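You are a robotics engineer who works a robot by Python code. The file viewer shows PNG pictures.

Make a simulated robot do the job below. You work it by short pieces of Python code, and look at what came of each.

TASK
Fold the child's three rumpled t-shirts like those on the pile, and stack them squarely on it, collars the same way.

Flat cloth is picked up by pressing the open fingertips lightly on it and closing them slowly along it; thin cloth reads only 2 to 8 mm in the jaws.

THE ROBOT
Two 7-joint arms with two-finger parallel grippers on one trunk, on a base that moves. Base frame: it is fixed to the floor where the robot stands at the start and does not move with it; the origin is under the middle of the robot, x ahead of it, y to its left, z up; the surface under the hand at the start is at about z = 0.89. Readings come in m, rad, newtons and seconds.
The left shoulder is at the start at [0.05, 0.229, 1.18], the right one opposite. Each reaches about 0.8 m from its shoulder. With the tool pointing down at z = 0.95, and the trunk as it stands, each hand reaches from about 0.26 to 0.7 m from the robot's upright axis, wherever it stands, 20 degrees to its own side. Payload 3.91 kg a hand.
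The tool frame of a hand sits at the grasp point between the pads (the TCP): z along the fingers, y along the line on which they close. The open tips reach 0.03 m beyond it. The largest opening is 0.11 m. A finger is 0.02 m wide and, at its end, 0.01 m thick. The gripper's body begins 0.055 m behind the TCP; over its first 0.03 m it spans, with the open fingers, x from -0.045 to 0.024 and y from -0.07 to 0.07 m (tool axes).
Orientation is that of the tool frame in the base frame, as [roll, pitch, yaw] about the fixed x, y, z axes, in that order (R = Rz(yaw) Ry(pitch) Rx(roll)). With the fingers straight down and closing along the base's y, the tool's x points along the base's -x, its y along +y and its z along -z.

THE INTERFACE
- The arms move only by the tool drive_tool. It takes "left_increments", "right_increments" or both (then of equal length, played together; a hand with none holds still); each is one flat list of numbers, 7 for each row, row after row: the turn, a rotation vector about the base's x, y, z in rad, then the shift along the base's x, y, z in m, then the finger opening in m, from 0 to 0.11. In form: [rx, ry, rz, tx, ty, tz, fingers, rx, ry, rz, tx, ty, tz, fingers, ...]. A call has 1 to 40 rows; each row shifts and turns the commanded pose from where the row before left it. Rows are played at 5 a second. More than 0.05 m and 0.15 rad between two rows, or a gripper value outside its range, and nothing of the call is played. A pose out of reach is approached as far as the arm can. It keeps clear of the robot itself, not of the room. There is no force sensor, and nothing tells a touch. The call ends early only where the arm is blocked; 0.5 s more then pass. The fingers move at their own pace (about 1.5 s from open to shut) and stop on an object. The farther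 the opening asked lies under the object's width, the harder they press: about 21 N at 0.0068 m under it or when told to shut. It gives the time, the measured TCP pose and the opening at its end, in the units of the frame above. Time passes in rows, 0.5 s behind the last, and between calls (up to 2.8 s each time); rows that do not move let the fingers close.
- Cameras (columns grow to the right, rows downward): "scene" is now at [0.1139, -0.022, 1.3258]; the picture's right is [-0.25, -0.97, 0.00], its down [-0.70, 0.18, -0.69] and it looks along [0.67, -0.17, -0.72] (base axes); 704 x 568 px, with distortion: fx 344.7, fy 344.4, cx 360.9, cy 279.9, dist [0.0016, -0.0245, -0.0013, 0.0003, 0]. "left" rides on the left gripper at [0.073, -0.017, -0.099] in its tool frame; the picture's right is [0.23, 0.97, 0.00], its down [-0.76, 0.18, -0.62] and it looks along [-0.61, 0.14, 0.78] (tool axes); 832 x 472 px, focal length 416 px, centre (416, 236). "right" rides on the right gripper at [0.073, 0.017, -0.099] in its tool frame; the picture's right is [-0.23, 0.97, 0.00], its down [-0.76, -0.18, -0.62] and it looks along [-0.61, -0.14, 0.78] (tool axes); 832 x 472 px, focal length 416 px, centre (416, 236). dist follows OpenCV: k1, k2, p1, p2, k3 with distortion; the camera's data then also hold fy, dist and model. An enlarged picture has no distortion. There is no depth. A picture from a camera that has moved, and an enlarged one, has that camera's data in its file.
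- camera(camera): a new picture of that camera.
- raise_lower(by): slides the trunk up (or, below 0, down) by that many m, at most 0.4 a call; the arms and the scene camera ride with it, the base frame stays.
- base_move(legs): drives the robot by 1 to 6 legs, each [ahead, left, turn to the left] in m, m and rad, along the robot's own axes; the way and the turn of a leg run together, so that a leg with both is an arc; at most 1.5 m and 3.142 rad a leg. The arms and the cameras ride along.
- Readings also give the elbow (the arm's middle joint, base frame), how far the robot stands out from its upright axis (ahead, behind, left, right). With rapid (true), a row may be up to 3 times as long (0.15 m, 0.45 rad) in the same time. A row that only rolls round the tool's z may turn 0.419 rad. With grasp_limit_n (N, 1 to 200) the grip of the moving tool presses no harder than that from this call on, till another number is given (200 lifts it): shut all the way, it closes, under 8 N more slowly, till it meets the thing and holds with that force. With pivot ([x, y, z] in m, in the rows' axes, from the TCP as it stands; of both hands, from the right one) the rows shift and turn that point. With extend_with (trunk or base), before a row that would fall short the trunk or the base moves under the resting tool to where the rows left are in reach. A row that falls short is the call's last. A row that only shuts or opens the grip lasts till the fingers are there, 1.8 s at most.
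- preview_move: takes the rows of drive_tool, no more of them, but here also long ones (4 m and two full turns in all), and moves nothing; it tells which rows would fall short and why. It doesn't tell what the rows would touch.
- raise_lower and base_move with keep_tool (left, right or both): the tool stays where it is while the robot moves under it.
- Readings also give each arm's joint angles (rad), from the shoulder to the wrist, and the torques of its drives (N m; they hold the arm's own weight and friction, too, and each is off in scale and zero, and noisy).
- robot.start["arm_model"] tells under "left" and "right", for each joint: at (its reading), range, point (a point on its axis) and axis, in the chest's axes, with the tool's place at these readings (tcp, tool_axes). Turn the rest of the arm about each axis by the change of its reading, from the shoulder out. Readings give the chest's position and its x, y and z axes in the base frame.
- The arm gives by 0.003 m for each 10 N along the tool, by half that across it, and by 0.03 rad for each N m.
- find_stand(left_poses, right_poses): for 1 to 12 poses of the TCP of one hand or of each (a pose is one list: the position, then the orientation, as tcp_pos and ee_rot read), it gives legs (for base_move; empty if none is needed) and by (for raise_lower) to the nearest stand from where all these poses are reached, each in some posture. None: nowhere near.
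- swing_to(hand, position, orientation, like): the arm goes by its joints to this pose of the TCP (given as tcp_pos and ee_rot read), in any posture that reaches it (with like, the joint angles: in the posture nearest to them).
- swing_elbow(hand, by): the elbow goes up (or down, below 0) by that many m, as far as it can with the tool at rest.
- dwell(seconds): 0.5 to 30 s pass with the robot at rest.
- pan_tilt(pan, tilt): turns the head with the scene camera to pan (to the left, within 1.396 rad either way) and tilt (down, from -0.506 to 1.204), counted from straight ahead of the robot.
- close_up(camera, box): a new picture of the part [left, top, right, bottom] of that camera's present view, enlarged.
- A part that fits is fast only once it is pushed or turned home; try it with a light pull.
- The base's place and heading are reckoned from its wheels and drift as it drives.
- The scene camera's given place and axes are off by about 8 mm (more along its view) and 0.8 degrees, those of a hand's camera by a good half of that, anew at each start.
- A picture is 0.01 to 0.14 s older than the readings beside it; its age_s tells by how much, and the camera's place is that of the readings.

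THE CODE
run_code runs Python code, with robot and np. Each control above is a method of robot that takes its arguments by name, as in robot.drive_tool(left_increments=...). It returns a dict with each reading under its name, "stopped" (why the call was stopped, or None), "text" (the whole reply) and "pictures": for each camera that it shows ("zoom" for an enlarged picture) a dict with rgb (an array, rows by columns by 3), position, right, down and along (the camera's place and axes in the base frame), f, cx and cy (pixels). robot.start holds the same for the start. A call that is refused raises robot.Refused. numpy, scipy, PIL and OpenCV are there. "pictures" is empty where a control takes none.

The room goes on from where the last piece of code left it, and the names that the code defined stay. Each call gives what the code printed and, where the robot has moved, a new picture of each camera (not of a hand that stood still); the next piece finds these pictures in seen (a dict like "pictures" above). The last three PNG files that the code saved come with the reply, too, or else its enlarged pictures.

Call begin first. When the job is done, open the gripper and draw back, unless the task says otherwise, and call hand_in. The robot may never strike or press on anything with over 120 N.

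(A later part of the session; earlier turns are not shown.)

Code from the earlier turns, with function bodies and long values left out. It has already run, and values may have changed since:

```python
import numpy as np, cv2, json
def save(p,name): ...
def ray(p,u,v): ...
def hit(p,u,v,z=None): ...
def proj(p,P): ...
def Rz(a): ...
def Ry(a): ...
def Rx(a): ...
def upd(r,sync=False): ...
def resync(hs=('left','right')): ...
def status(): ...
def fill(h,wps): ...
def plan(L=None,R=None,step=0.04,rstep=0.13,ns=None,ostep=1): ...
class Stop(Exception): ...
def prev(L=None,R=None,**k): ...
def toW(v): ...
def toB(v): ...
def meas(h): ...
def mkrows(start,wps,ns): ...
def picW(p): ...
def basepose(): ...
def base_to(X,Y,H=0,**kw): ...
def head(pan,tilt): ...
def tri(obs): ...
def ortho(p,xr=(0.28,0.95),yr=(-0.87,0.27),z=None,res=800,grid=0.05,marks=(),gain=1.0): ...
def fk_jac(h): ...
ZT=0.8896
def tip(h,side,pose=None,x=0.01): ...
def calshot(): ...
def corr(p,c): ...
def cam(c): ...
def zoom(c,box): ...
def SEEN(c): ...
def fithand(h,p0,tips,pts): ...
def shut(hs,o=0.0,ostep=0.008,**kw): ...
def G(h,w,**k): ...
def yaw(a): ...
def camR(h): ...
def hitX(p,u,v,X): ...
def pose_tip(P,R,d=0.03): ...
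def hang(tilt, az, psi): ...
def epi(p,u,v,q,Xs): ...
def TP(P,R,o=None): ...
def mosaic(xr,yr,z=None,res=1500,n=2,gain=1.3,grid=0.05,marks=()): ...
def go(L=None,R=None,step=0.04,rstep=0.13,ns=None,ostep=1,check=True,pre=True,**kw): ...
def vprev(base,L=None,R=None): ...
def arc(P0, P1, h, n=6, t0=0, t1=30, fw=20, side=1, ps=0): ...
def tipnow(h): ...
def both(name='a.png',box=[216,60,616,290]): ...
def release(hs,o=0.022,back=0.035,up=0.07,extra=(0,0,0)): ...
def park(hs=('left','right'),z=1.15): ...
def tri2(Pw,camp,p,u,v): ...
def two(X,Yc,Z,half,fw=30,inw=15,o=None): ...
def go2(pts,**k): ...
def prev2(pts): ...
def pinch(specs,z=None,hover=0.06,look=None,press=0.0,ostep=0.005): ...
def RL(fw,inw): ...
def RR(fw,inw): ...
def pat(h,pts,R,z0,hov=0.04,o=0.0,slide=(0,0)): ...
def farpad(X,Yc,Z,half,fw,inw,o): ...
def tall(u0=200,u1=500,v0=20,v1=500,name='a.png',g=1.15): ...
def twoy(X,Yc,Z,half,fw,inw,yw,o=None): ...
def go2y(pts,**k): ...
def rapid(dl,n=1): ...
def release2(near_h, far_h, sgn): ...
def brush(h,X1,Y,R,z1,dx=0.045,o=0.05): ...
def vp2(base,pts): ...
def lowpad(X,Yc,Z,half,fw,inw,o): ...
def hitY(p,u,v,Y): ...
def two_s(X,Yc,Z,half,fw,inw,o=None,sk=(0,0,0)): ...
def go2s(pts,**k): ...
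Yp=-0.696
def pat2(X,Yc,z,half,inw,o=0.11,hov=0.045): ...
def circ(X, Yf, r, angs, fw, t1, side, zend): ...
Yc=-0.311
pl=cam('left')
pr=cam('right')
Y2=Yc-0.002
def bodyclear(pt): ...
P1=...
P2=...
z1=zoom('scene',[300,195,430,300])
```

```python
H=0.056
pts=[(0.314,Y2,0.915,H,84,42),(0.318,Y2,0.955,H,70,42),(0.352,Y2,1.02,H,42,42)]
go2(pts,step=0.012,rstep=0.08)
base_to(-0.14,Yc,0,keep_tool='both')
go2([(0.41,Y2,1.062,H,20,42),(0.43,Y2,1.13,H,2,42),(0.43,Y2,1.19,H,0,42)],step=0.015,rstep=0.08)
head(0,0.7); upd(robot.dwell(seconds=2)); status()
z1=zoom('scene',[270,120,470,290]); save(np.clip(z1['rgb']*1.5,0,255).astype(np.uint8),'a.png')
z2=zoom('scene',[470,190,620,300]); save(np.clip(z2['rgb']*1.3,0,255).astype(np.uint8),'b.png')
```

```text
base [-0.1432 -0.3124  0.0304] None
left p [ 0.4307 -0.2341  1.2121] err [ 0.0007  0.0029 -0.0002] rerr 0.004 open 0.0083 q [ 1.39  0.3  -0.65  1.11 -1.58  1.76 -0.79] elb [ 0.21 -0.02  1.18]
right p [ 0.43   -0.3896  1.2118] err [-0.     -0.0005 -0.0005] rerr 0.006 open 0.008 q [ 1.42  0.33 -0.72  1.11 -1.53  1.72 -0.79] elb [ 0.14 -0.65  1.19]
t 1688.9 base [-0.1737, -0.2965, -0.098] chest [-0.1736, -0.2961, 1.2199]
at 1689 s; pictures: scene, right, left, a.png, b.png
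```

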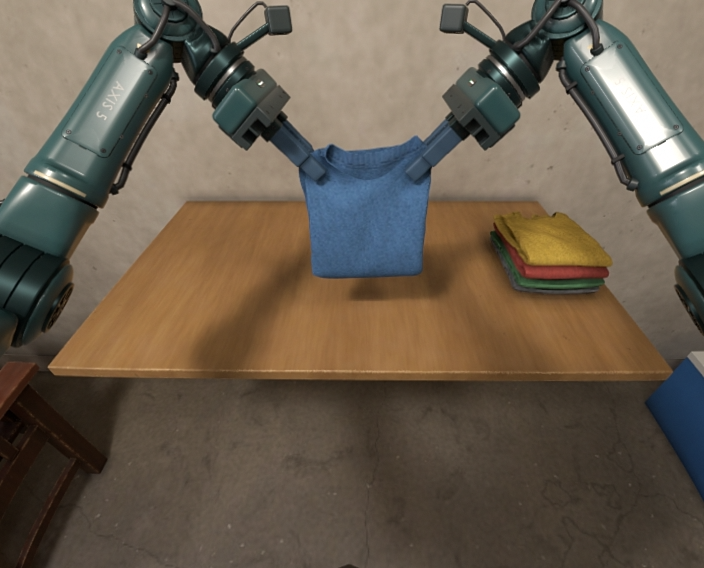

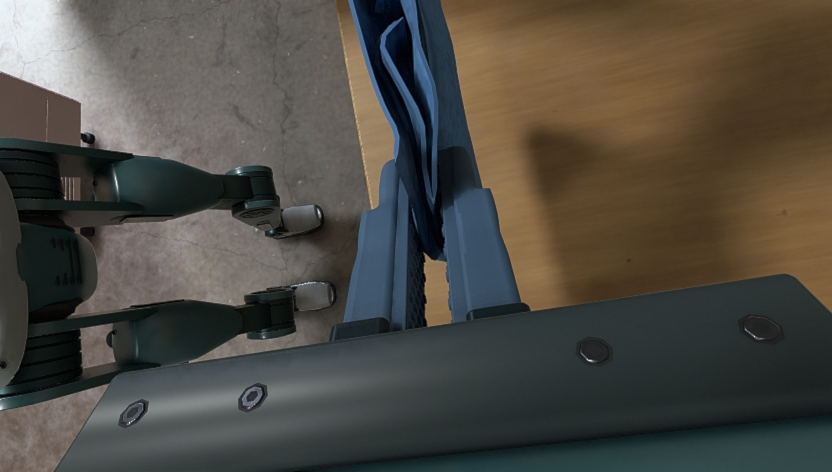

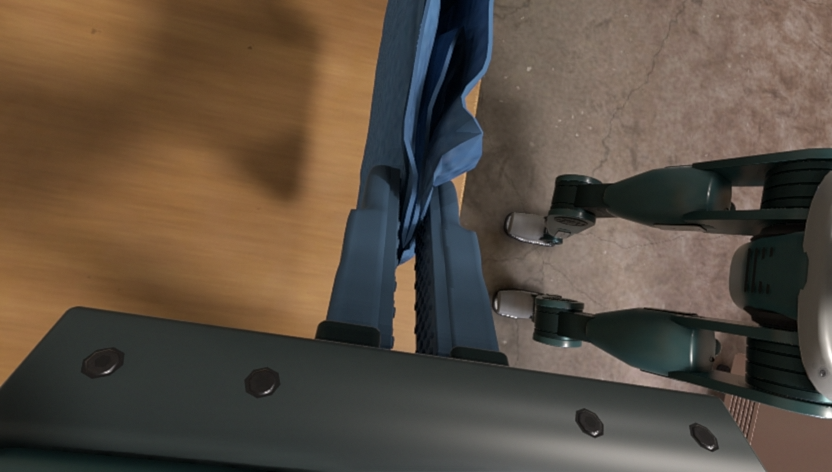

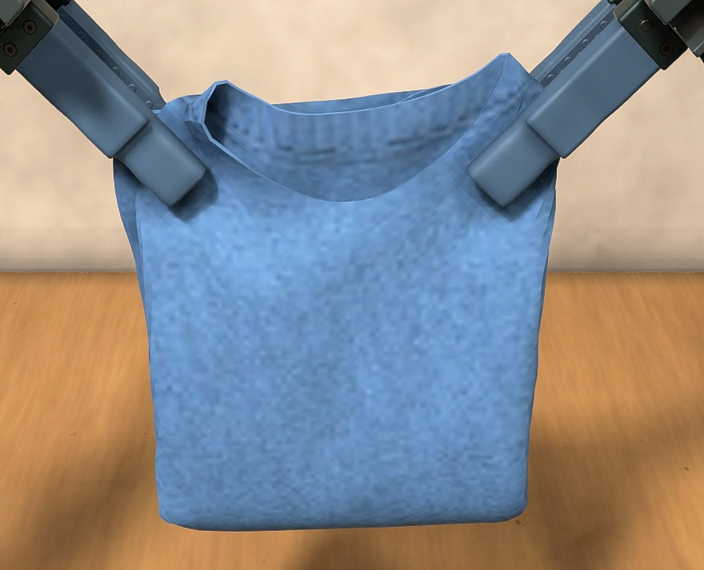

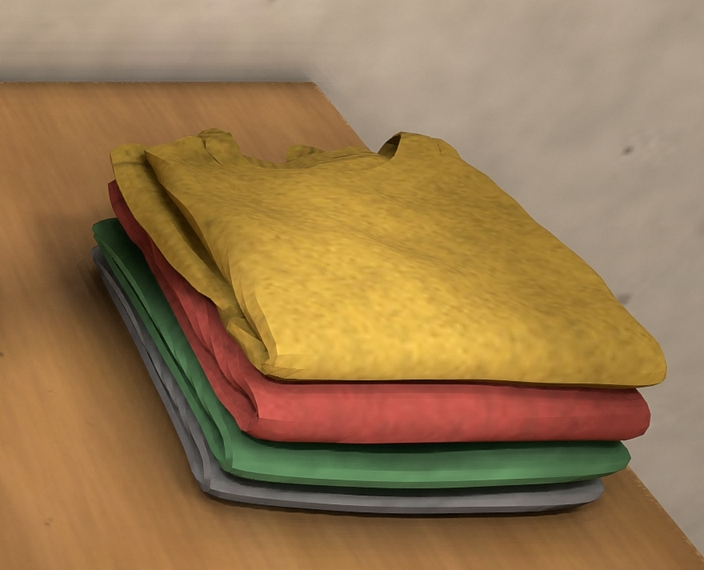

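```python
print(H, Y2, Yc, Yp)
status()
```

```text
0.056 -0.313 -0.311 -0.696
left p [ 0.4307 -0.2341  1.2121] err [ 0.0007  0.0029 -0.0002] rerr 0.004 open 0.0083 q [ 1.39  0.3  -0.65  1.11 -1.58  1.76 -0.79] elb [ 0.21 -0.02  1.18]
right p [ 0.43   -0.3896  1.2118] err [-0.     -0.0005 -0.0005] rerr 0.006 open 0.008 q [ 1.42  0.33 -0.72  1.11 -1.53  1.72 -0.79] elb [ 0.14 -0.65  1.19]
t 1688.9 base [-0.1737, -0.2965, -0.098] chest [-0.1736, -0.2961, 1.2199]
at 1689 s; pictures: none, as the robot has not moved
```

```python
print(basepose())
s=cam('scene'); save(s,'s.png'); save(z1,'z1.png'); save(z2,'z2.png')
for u,v in [(165,527),(520,518)]: print(hitX(z1,u,v,0.425))
```

```text
(np.float64(-0.1430657431962666), np.float64(-0.3124358064046115), np.float64(0.1450136077179316))
[ 0.425  -0.2292  1.0169]
[ 0.425  -0.4004  1.0243]
at 1689 s; pictures: s.png, z1.png, z2.png
```

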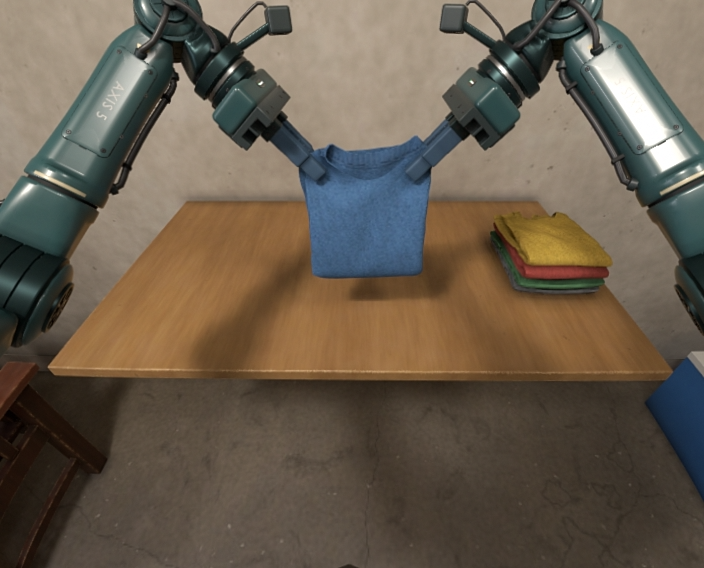

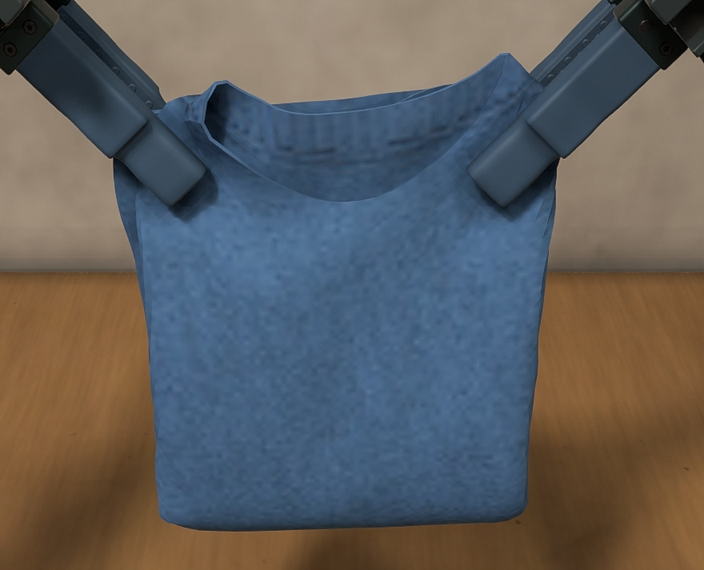

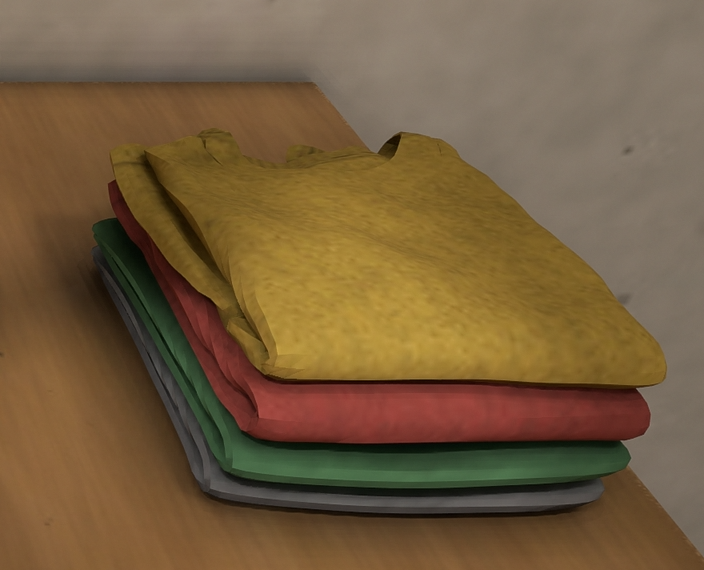

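```python
go2([(0.29,Y2,1.21,H,2,42)],step=0.015)
base_to(-0.02,-0.694,0)
status()
s=cam('scene'); save(s,'s.png')
```

```text
base [-0.0177 -0.6927  0.2023] None
left p [ 0.4125 -0.6149  1.2316] err [0. 0. 0.] rerr 0.000 open 0.0083 q [ 1.24  0.51 -0.58  1.82 -1.43  1.74 -0.34] elb [ 0.27 -0.35  1.15]
right p [ 0.415  -0.7671  1.2323] err [0. 0. 0.] rerr 0.000 open 0.008 q [ 1.25  0.52 -0.6   1.81 -1.42  1.72 -0.34] elb [ 0.19 -1.09  1.15]
t 1695.2 base [-0.0871, -0.6874, -0.097] chest [-0.0871, -0.6871, 1.2227]
at 1695 s; pictures: scene, right, left, s.png
```

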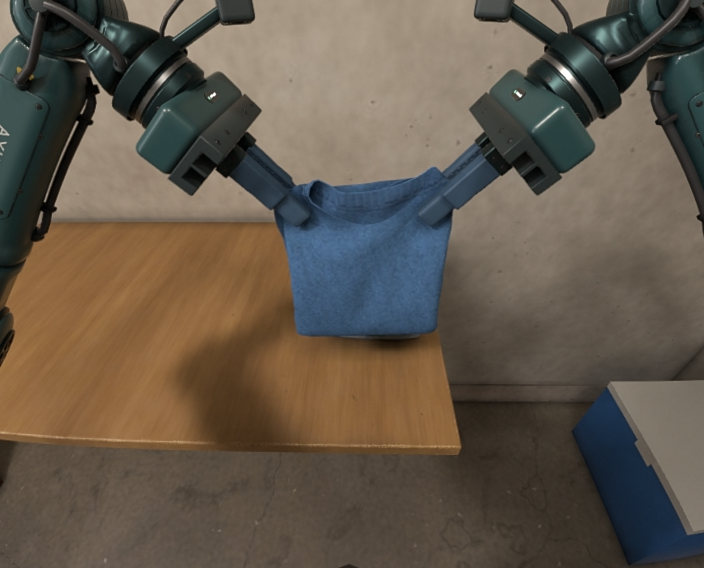

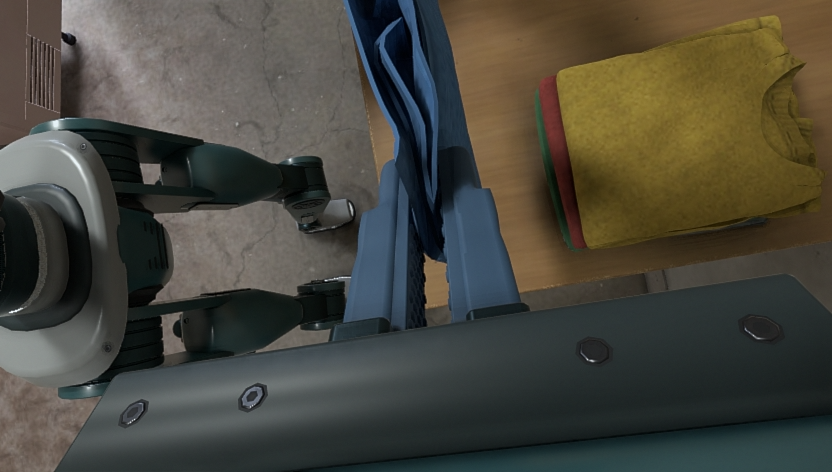

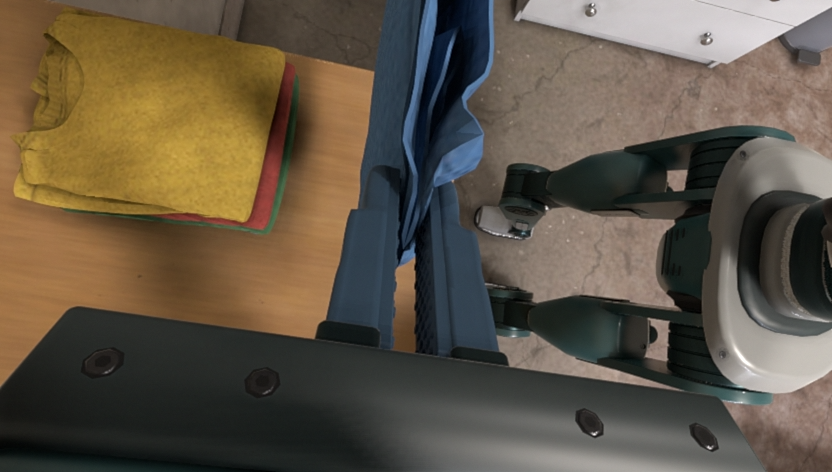

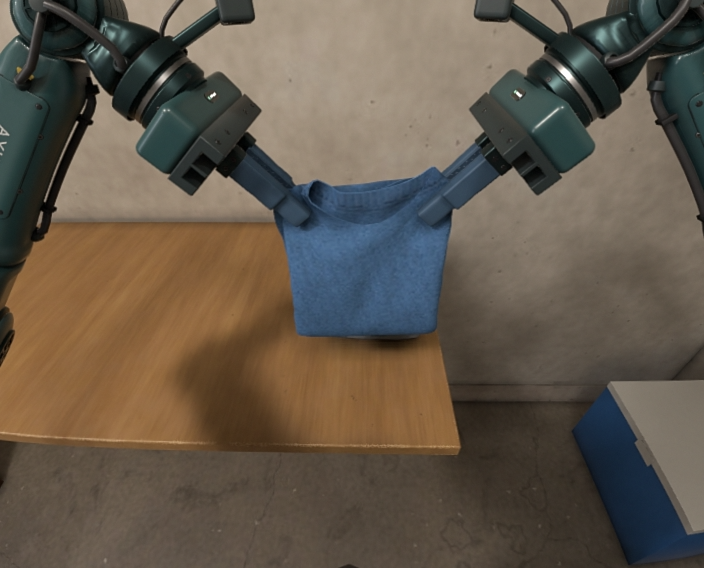

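```python
pl=cam('left'); pr=cam('right')
xr=(0.48,0.78); yr=(-0.84,-0.56)
best=[]
def gray(a): return cv2.cvtColor(a,cv2.COLOR_RGB2GRAY).astype(np.float32)
for z in np.arange(0.955,1.0,0.003):
    a=ortho(pl,xr,yr,z,res=1500,grid=0); b=ortho(pr,xr,yr,z,res=1500,grid=0)
    ga,gb=gray(a),gray(b)
    ga=cv2.GaussianBlur(ga,(0,0),1.2)-cv2.GaussianBlur(ga,(0,0),6); gb=cv2.GaussianBlur(gb,(0,0),1.2)-cv2.GaussianBlur(gb,(0,0),6)
    # interior patch
    v0,v1=int((0.78-0.66)*1500),int((0.78-0.56)*1500); u0,u1=int((-0.56+0.65)*1500),int((-0.56+0.75)*1500)
    m=cv2.matchTemplate(gb[v0-15:v1+15,u0-15:u1+15],ga[v0:v1,u0:u1],cv2.TM_CCOEFF_NORMED)
    _,mx,_,loc=cv2.minMaxLoc(m); print(round(z,3),round(mx,2),np.array(loc)-15)
a=ortho(pl,xr,yr,0.976,res=2000,grid=0.02); b=ortho(pr,xr,yr,0.976,res=2000,grid=0.02)
save(np.hstack([a,b]),'o.png')
```

```text
0.955 0.28 [-15  -1]
0.958 0.41 [-15  -1]
0.961 0.5 [-15  -2]
0.964 0.53 [-15  -2]
0.967 0.52 [-13  -2]
0.97 0.5 [-10  -1]
0.973 0.49 [-8 -1]
0.976 0.48 [-6 -1]
0.979 0.48 [-2 -1]
0.982 0.48 [ 1 -1]
0.985 0.49 [ 3 -1]
0.988 0.5 [ 5 -1]
0.991 0.51 [ 7 -1]
0.994 0.52 [ 9 -1]
0.997 0.52 [11 -1]
1.0 0.53 [14 -1]
at 1695 s; pictures: o.png
```

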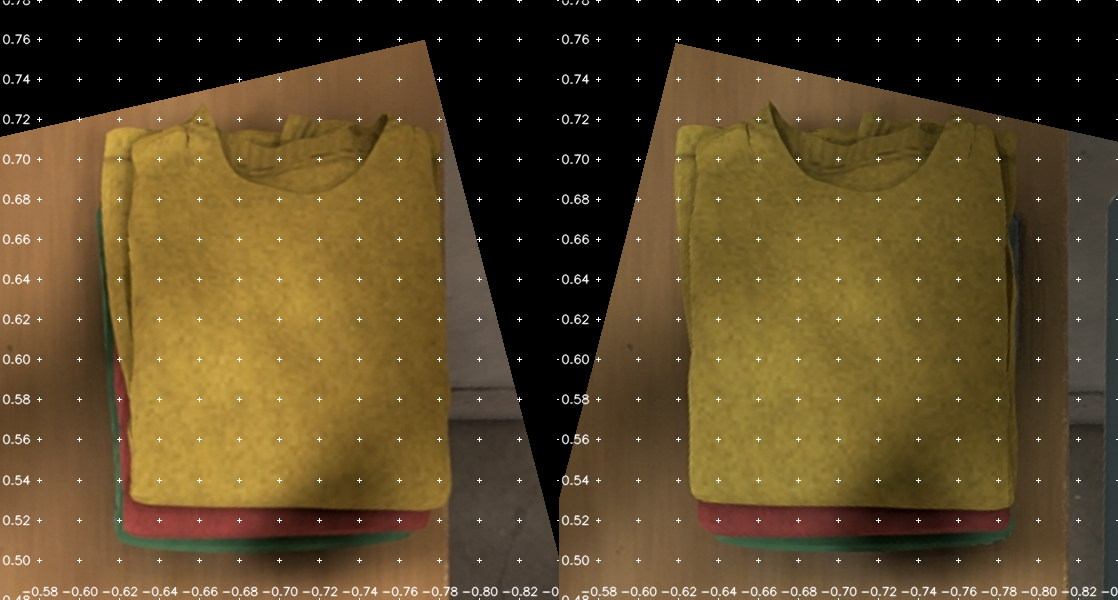

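```python
base_to(0.155,-0.700,0)
head(0,0.85)
base_to(0.158,-0.700,0,keep_tool='both')
status()
pl=cam('left'); pr=cam('right')
a=ortho(pl,xr,yr,0.98,res=2000,grid=0.02); b=ortho(pr,xr,yr,0.98,res=2000,grid=0.02)
save(np.hstack([a,b]),'o.png')
print(tipnow('left'),tipnow('right'))
```

```text
base [ 0.155  -0.7018 -0.0269] None
base [ 0.1562 -0.7061  0.0304] None
left p [ 0.588  -0.6235  1.232 ] err [0. 0. 0.] rerr 0.000 open 0.0083 q [ 1.24  0.52 -0.58  1.82 -1.42  1.74 -0.35] elb [ 0.44 -0.38  1.15]
right p [ 0.5884 -0.7752  1.233 ] err [0. 0. 0.] rerr 0.000 open 0.008 q [ 1.26  0.51 -0.6   1.81 -1.42  1.72 -0.34] elb [ 0.36 -1.11  1.15]
t 1699.4 base [0.0845, -0.7182, -0.1] chest [0.0843, -0.7146, 1.2221]
[ 0.5886 -0.6436  1.2097] [ 0.589  -0.7552  1.2106]
at 1700 s; pictures: scene, right, left, o.png
```

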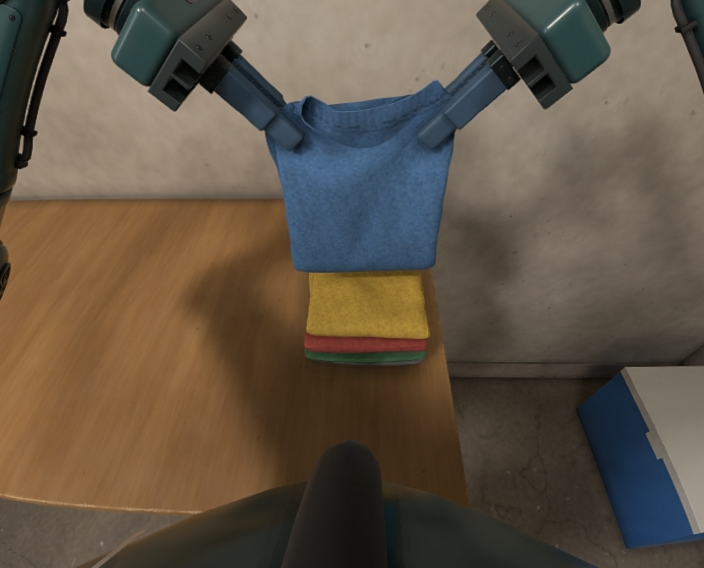

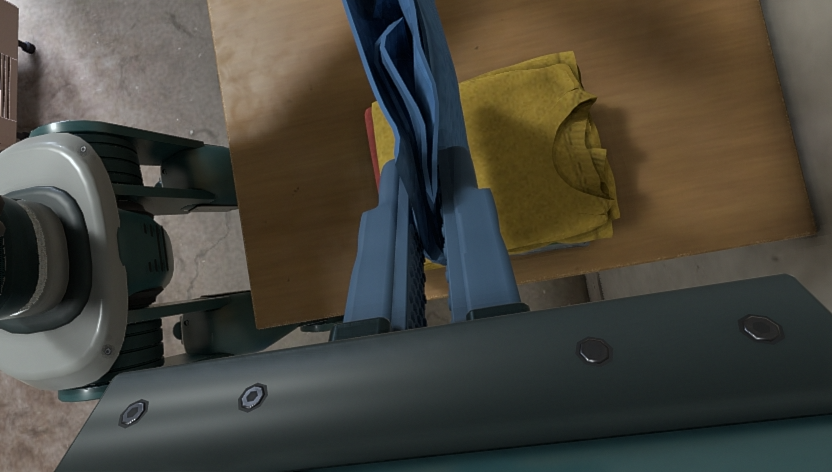

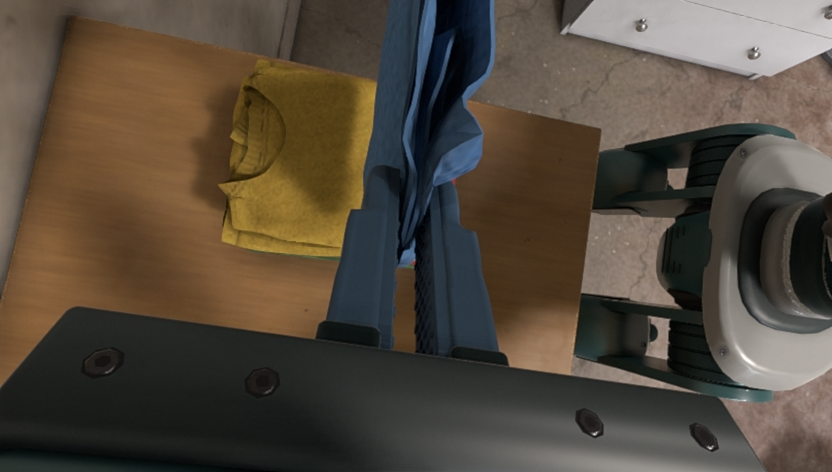

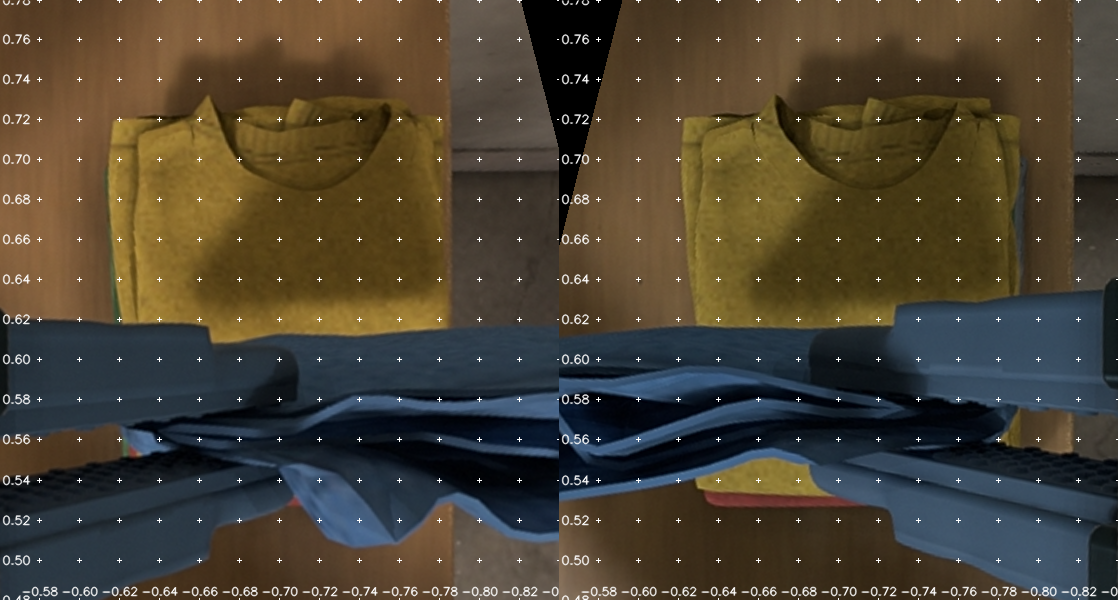

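```python
Yp=-0.701
go2s([(0.536,Yp,1.205,H,2,42),(0.536,Yp,1.168,H,2,42)],step=0.012)
robot.dwell(seconds=1.0)
z=zoom('scene',[255,130,485,410]); save(z,'z.png')
status()
```

```text
left p [ 0.5347 -0.6251  1.1895] err [-0.0005 -0.0002 -0.0008] rerr 0.002 open 0.0083 q [ 1.08  0.61 -0.56  2.08 -1.43  1.66 -0.25] elb [ 0.41 -0.35  1.12]
right p [ 0.5348 -0.7781  1.1888] err [-0.0004 -0.001  -0.0015] rerr 0.009 open 0.008 q [ 1.09  0.61 -0.58  2.08 -1.43  1.63 -0.25] elb [ 0.33 -1.14  1.12]
t 1701.7 base [0.0845, -0.7182, -0.1] chest [0.0842, -0.715, 1.2221]
at 1703 s; pictures: scene, right, left, z.png
```

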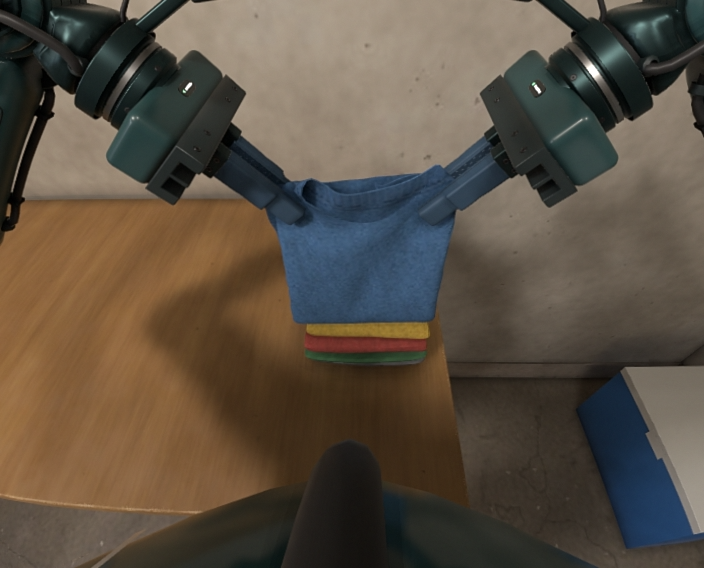

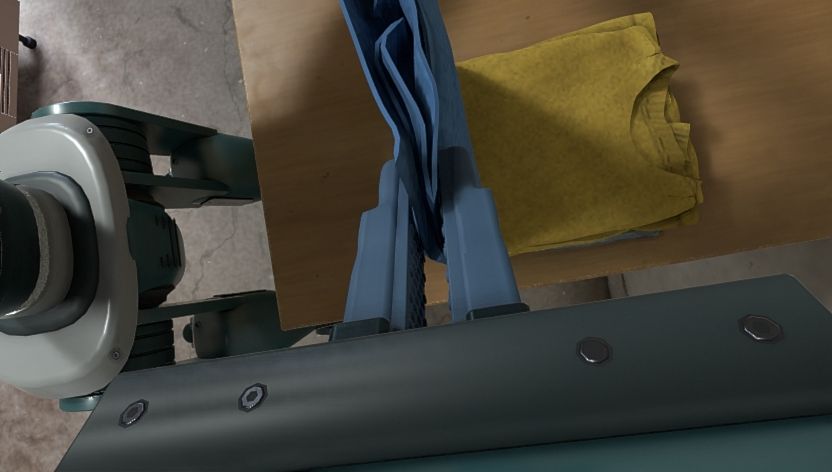

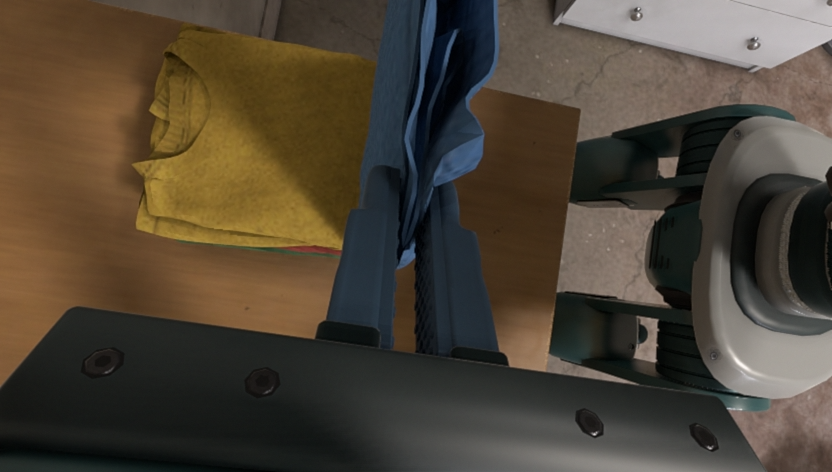

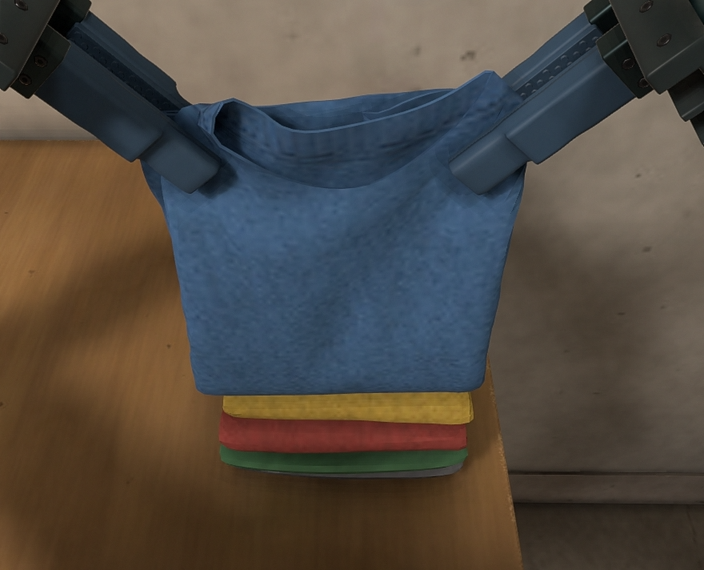

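```python
for n,(u,v),X in [('bl',(195,385),0.53),('br',(485,382),0.53),('bb',(340,393),0.527),('yl',(223,408),0.535),('yr',(473,413),0.535),('yb',(345,420),0.532),('rl',(219,436),0.53),('rr',(467,438),0.53),('gl',(219,455),0.53),('gr',(467,456),0.53)]:
    print(n,hitX(z,u,v,X))
```

```text
bl [ 0.53   -0.6132  1.0035]
br [ 0.53   -0.7907  1.01  ]
bb [ 0.527  -0.7028  1.0009]
yl [ 0.535  -0.6257  0.9703]
yr [ 0.535  -0.7899  0.9678]
yb [ 0.532  -0.706   0.9622]
rl [ 0.53   -0.6201  0.9432]
rr [ 0.53   -0.7886  0.9446]
gl [ 0.53   -0.6167  0.9172]
gr [ 0.53   -0.7918  0.9203]
at 1703 s; pictures: none, as the robot has not moved
```

```python
Yp=-0.704
go2s([(0.536,Yp,1.16,H,2,42),(0.536,Yp,1.147,H,2,42),(0.539,Yp,1.137,H,0,42)],step=0.006)
z=zoom('scene',[255,150,485,410]); save(z,'z.png')
print(hitX(z,340,393,0.527))
```

```text
[ 0.527  -0.7034  0.9868]
at 1705 s; pictures: scene, right, left, z.png
```

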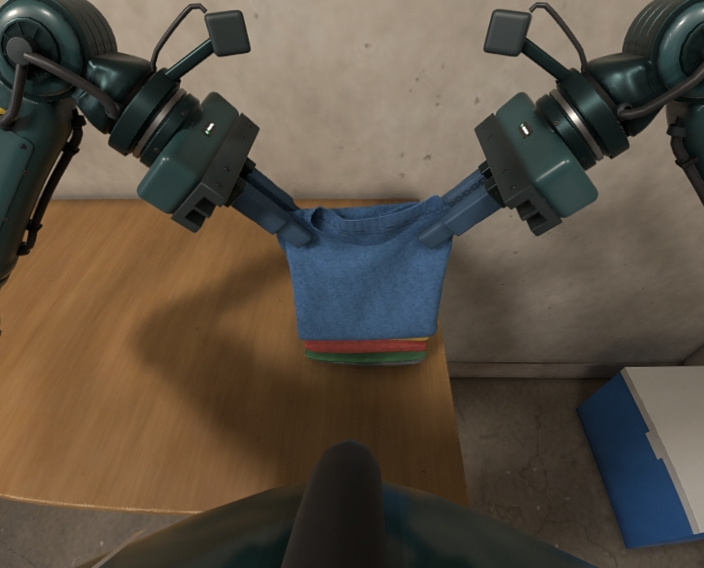

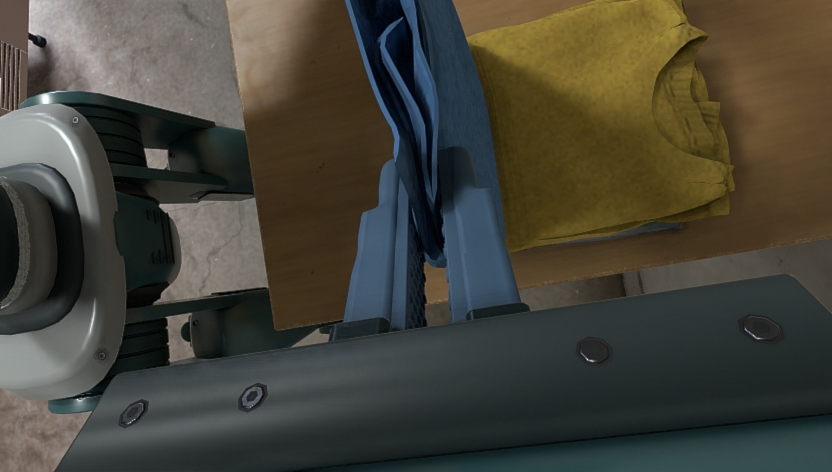

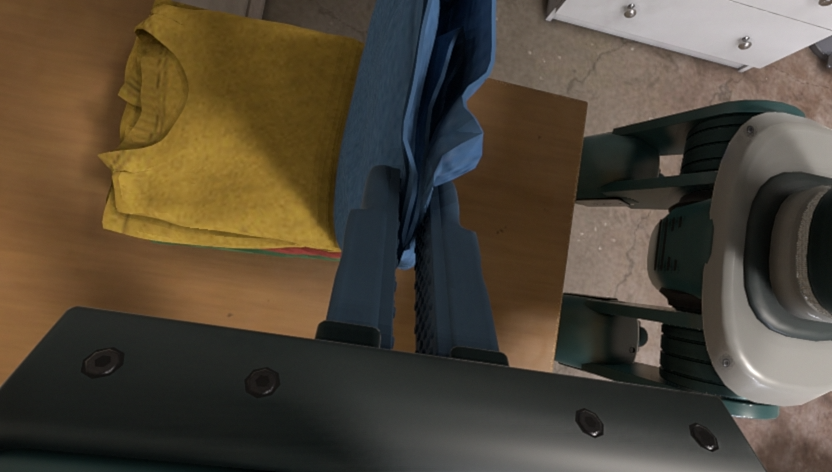

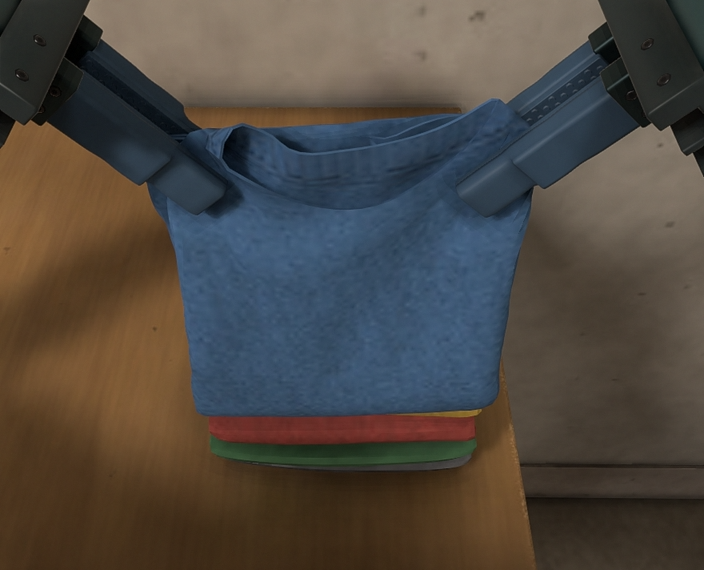

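```python
print(hit(z,340,415,0.98),hit(z,200,413,0.98),hit(z,495,405,0.98))
go2s([(0.573,Yp,1.131,H,-6,42),(0.616,Yp,1.107,H,-15,42)],step=0.01)
z=zoom('scene',[255,180,485,400]); save(z,'z.png')
status()
```

```text
[ 0.5163 -0.7035  0.98  ] [ 0.5165 -0.6216  0.98  ] [ 0.5243 -0.7945  0.98  ]
left p [ 0.6184 -0.6281  1.1283] err [-0.0034 -0.0002 -0.0002] rerr 0.005 open 0.0083 q [ 1.08  0.48 -0.68  1.6  -1.4   1.71 -0.46] elb [ 0.42 -0.38  1.1 ]
right p [ 0.6209 -0.7826  1.1281] err [-0.0009 -0.0026 -0.0004] rerr 0.009 open 0.008 q [ 1.08  0.5  -0.69  1.6  -1.4   1.7  -0.46] elb [ 0.35 -1.11  1.11]
t 1708.8 base [0.0845, -0.7182, -0.1] chest [0.084, -0.7149, 1.2221]
at 1709 s; pictures: scene, right, left, z.png
```

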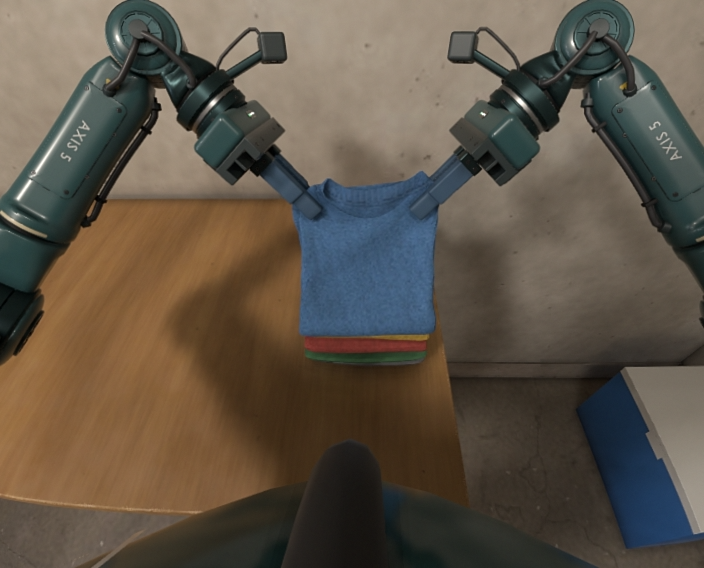

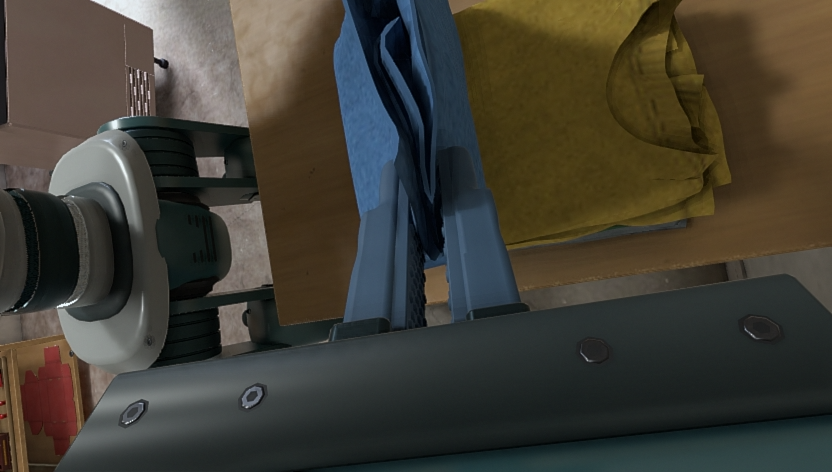

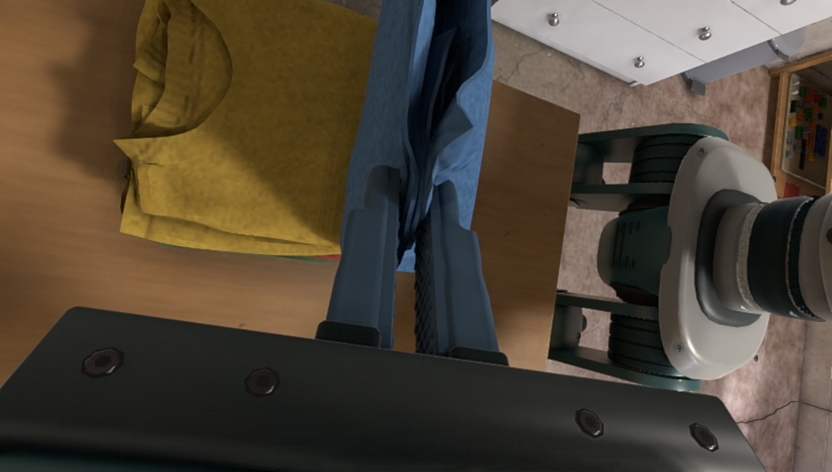

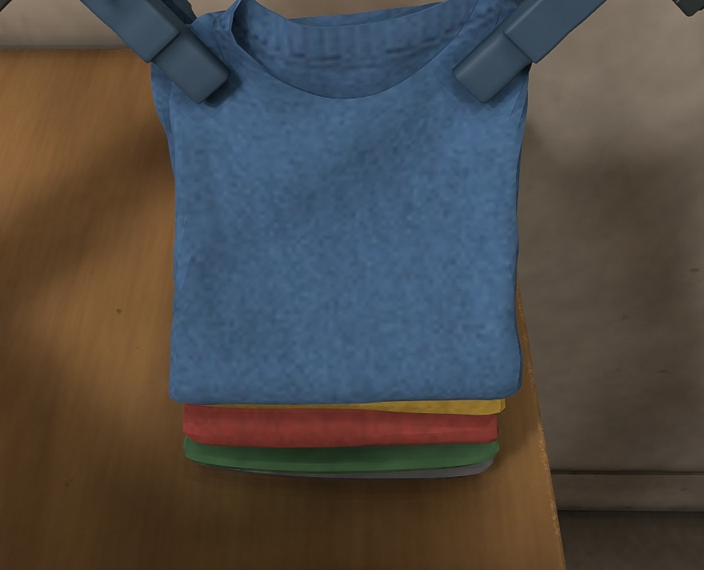

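```python
print(hit(z,340,403,0.98),hit(z,178,402,0.98),hit(z,515,396,0.98))
go2s([(0.653,Yp,1.069,H,-26,42),(0.677,Yp,1.032,H,-36,42),(0.686,Yp,1.005,H,-41,42)],step=0.008)
z=zoom('scene',[255,180,485,400]); save(z,'z.png')
status()
```

```text
[ 0.5221 -0.7044  0.98  ] [ 0.5216 -0.6236  0.98  ] [ 0.5274 -0.7918  0.98  ]
left p [ 0.6991 -0.6276  1.0214] err [-0.0015  0.0003 -0.0004] rerr 0.006 open 0.0083 q [ 1.22  0.18 -0.86  0.59 -1.34  1.88 -0.84] elb [ 0.45 -0.48  1.13]
right p [ 0.699  -0.7812  1.0206] err [-0.0016 -0.0011 -0.0012] rerr 0.008 open 0.0078 q [ 1.21  0.18 -0.83  0.61 -1.36  1.89 -0.83] elb [ 0.4  -1.02  1.13]
t 1713.0 base [0.0845, -0.7182, -0.1] chest [0.0843, -0.7151, 1.2236]
at 1713 s; pictures: scene, right, left, z.png
```

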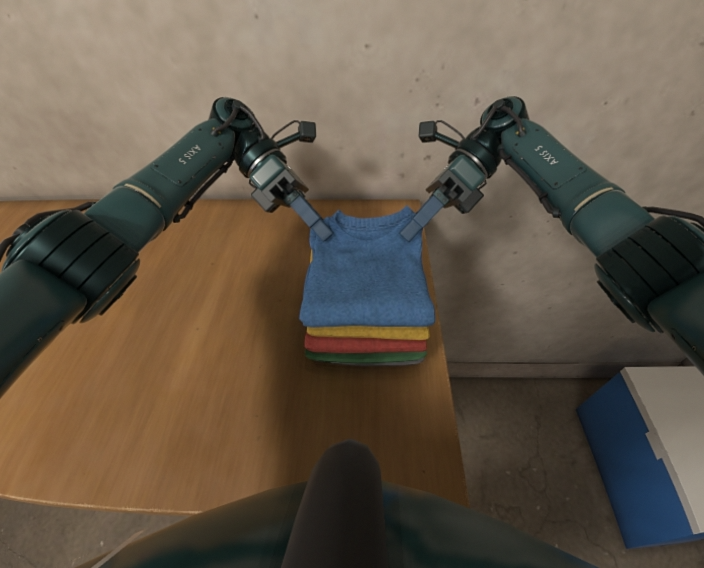

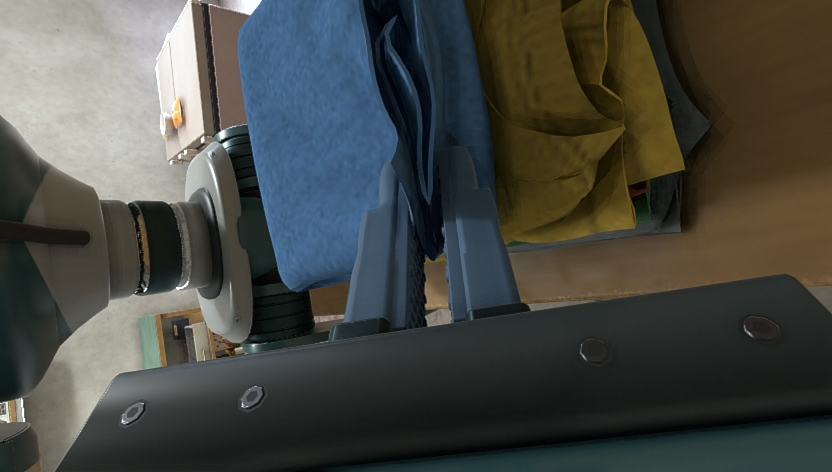

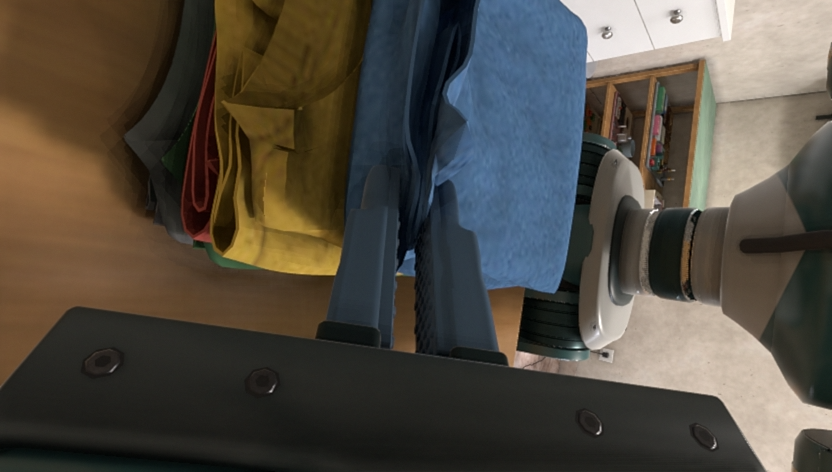

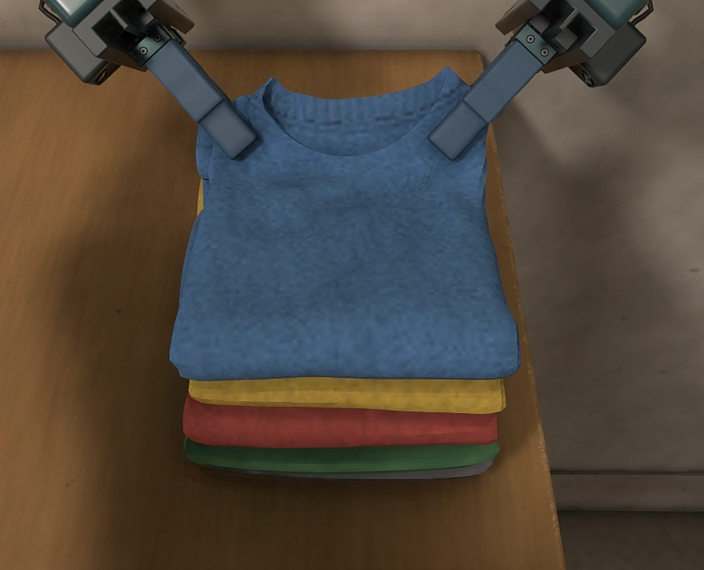

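```python
print(hit(z,340,378,0.986),hit(z,175,365,0.995),hit(z,518,360,0.995))
go2s([(0.685,Yp,0.996,H,-42,42)],step=0.005)
z0=0.996
go2s([(0.683,Yp,z0+0.004,H,-42,42,0.02),(0.683,Yp,z0+0.004,H,-42,42,0.02),(0.697,Yp,z0+0.012,H+0.025,-42,42,0.022)],ns=[3,1,6])
z=zoom('scene',[255,180,485,400]); save(z,'z.png')
status()
```

```text
[ 0.5334 -0.7044  0.986 ] [ 0.534  -0.6225  0.995 ] [ 0.5392 -0.7926  0.995 ]
left p [ 0.7104 -0.6049  1.0264] err [-0.0015 -0.0019  0.0018] rerr 0.010 open 0.0219 q [ 1.3   0.14 -0.88  0.39 -1.36  1.95 -0.94] elb [ 0.46 -0.5   1.16]
right p [ 0.7118 -0.8075  1.0237] err [-0.0001 -0.0025 -0.0009] rerr 0.007 open 0.0224 q [ 1.3   0.13 -0.85  0.35 -1.38  1.96 -0.97] elb [ 0.41 -1.    1.15]
t 1717.1 base [0.0845, -0.7182, -0.1] chest [0.0843, -0.715, 1.2236]
at 1717 s; pictures: scene, right, left, z.png
```

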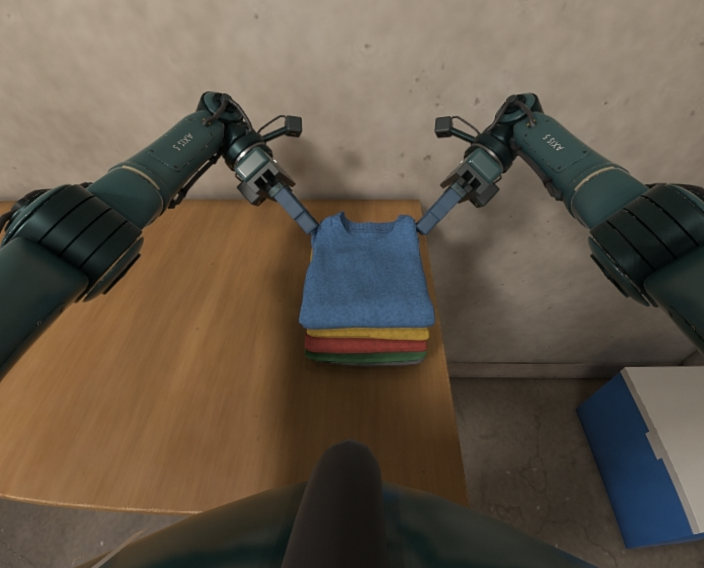

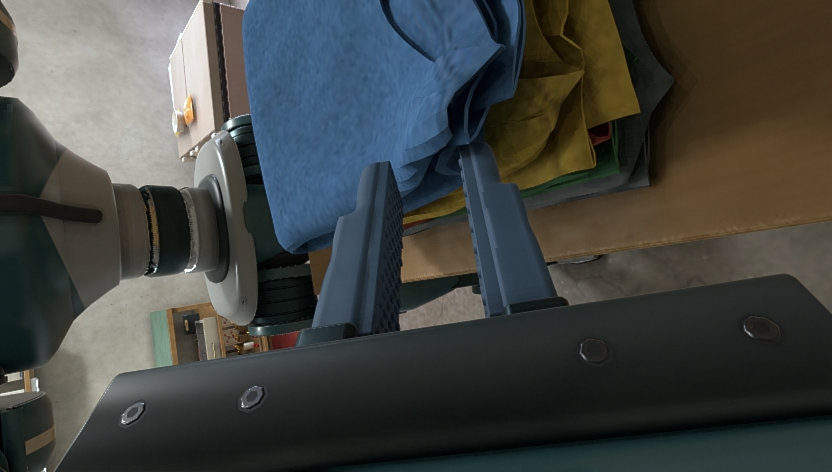

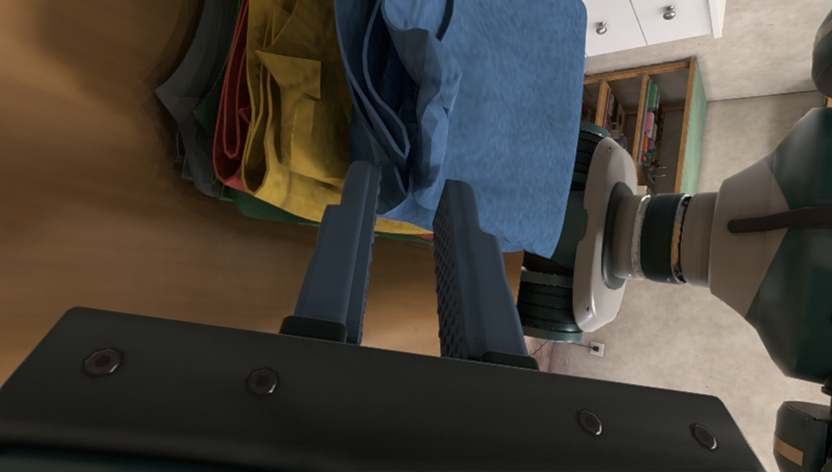

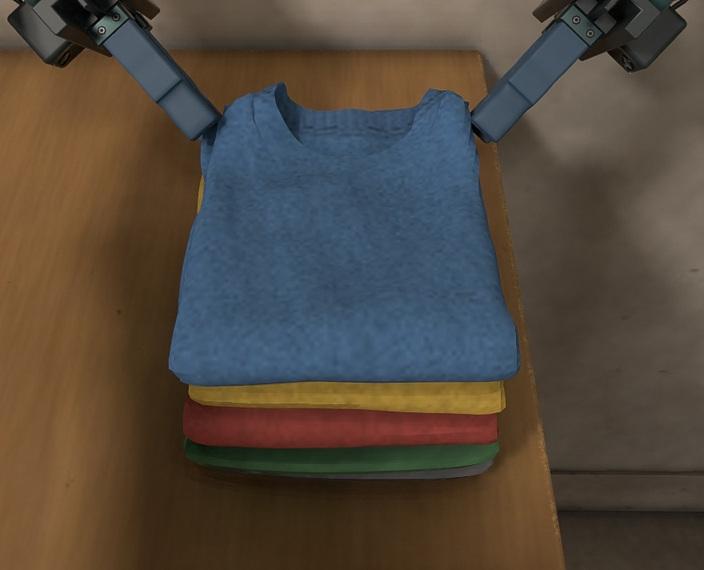

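```python
go2s([(0.703,Yp,z0+0.02,H+0.05,-40,42,0.024),(0.68,Yp,z0+0.09,H+0.08,-20,35,0.04)],ns=[4,4])
go2([(0.62,Yp,1.13,0.10,0,25,0.11)])
z=zoom('scene',[255,180,485,400]); save(z,'z.png')
pl=cam('left'); pr=cam('right')
a=ortho(pl,xr,yr,1.003,res=2000,grid=0.02); b=ortho(pr,xr,yr,1.003,res=2000,grid=0.02)
save(np.hstack([a,b]),'o.png')
status()
```

```text
left p [ 0.6166 -0.5918  1.1567] err [-0.0034 -0.0005 -0.0005] rerr 0.006 open 0.1101 q [ 1.38  0.65 -0.96  1.73 -1.44  1.7  -0.48] elb [ 0.43 -0.35  1.19]
right p [ 0.6198 -0.8189  1.1547] err [-0.0002 -0.0023 -0.0025] rerr 0.011 open 0.109 q [ 1.36  0.65 -0.94  1.72 -1.44  1.7  -0.5 ] elb [ 0.34 -1.15  1.18]
t 1720.6 base [0.0844, -0.7182, -0.1] chest [0.0849, -0.7159, 1.2226]
at 1721 s; pictures: scene, right, left, z.png, o.png
```

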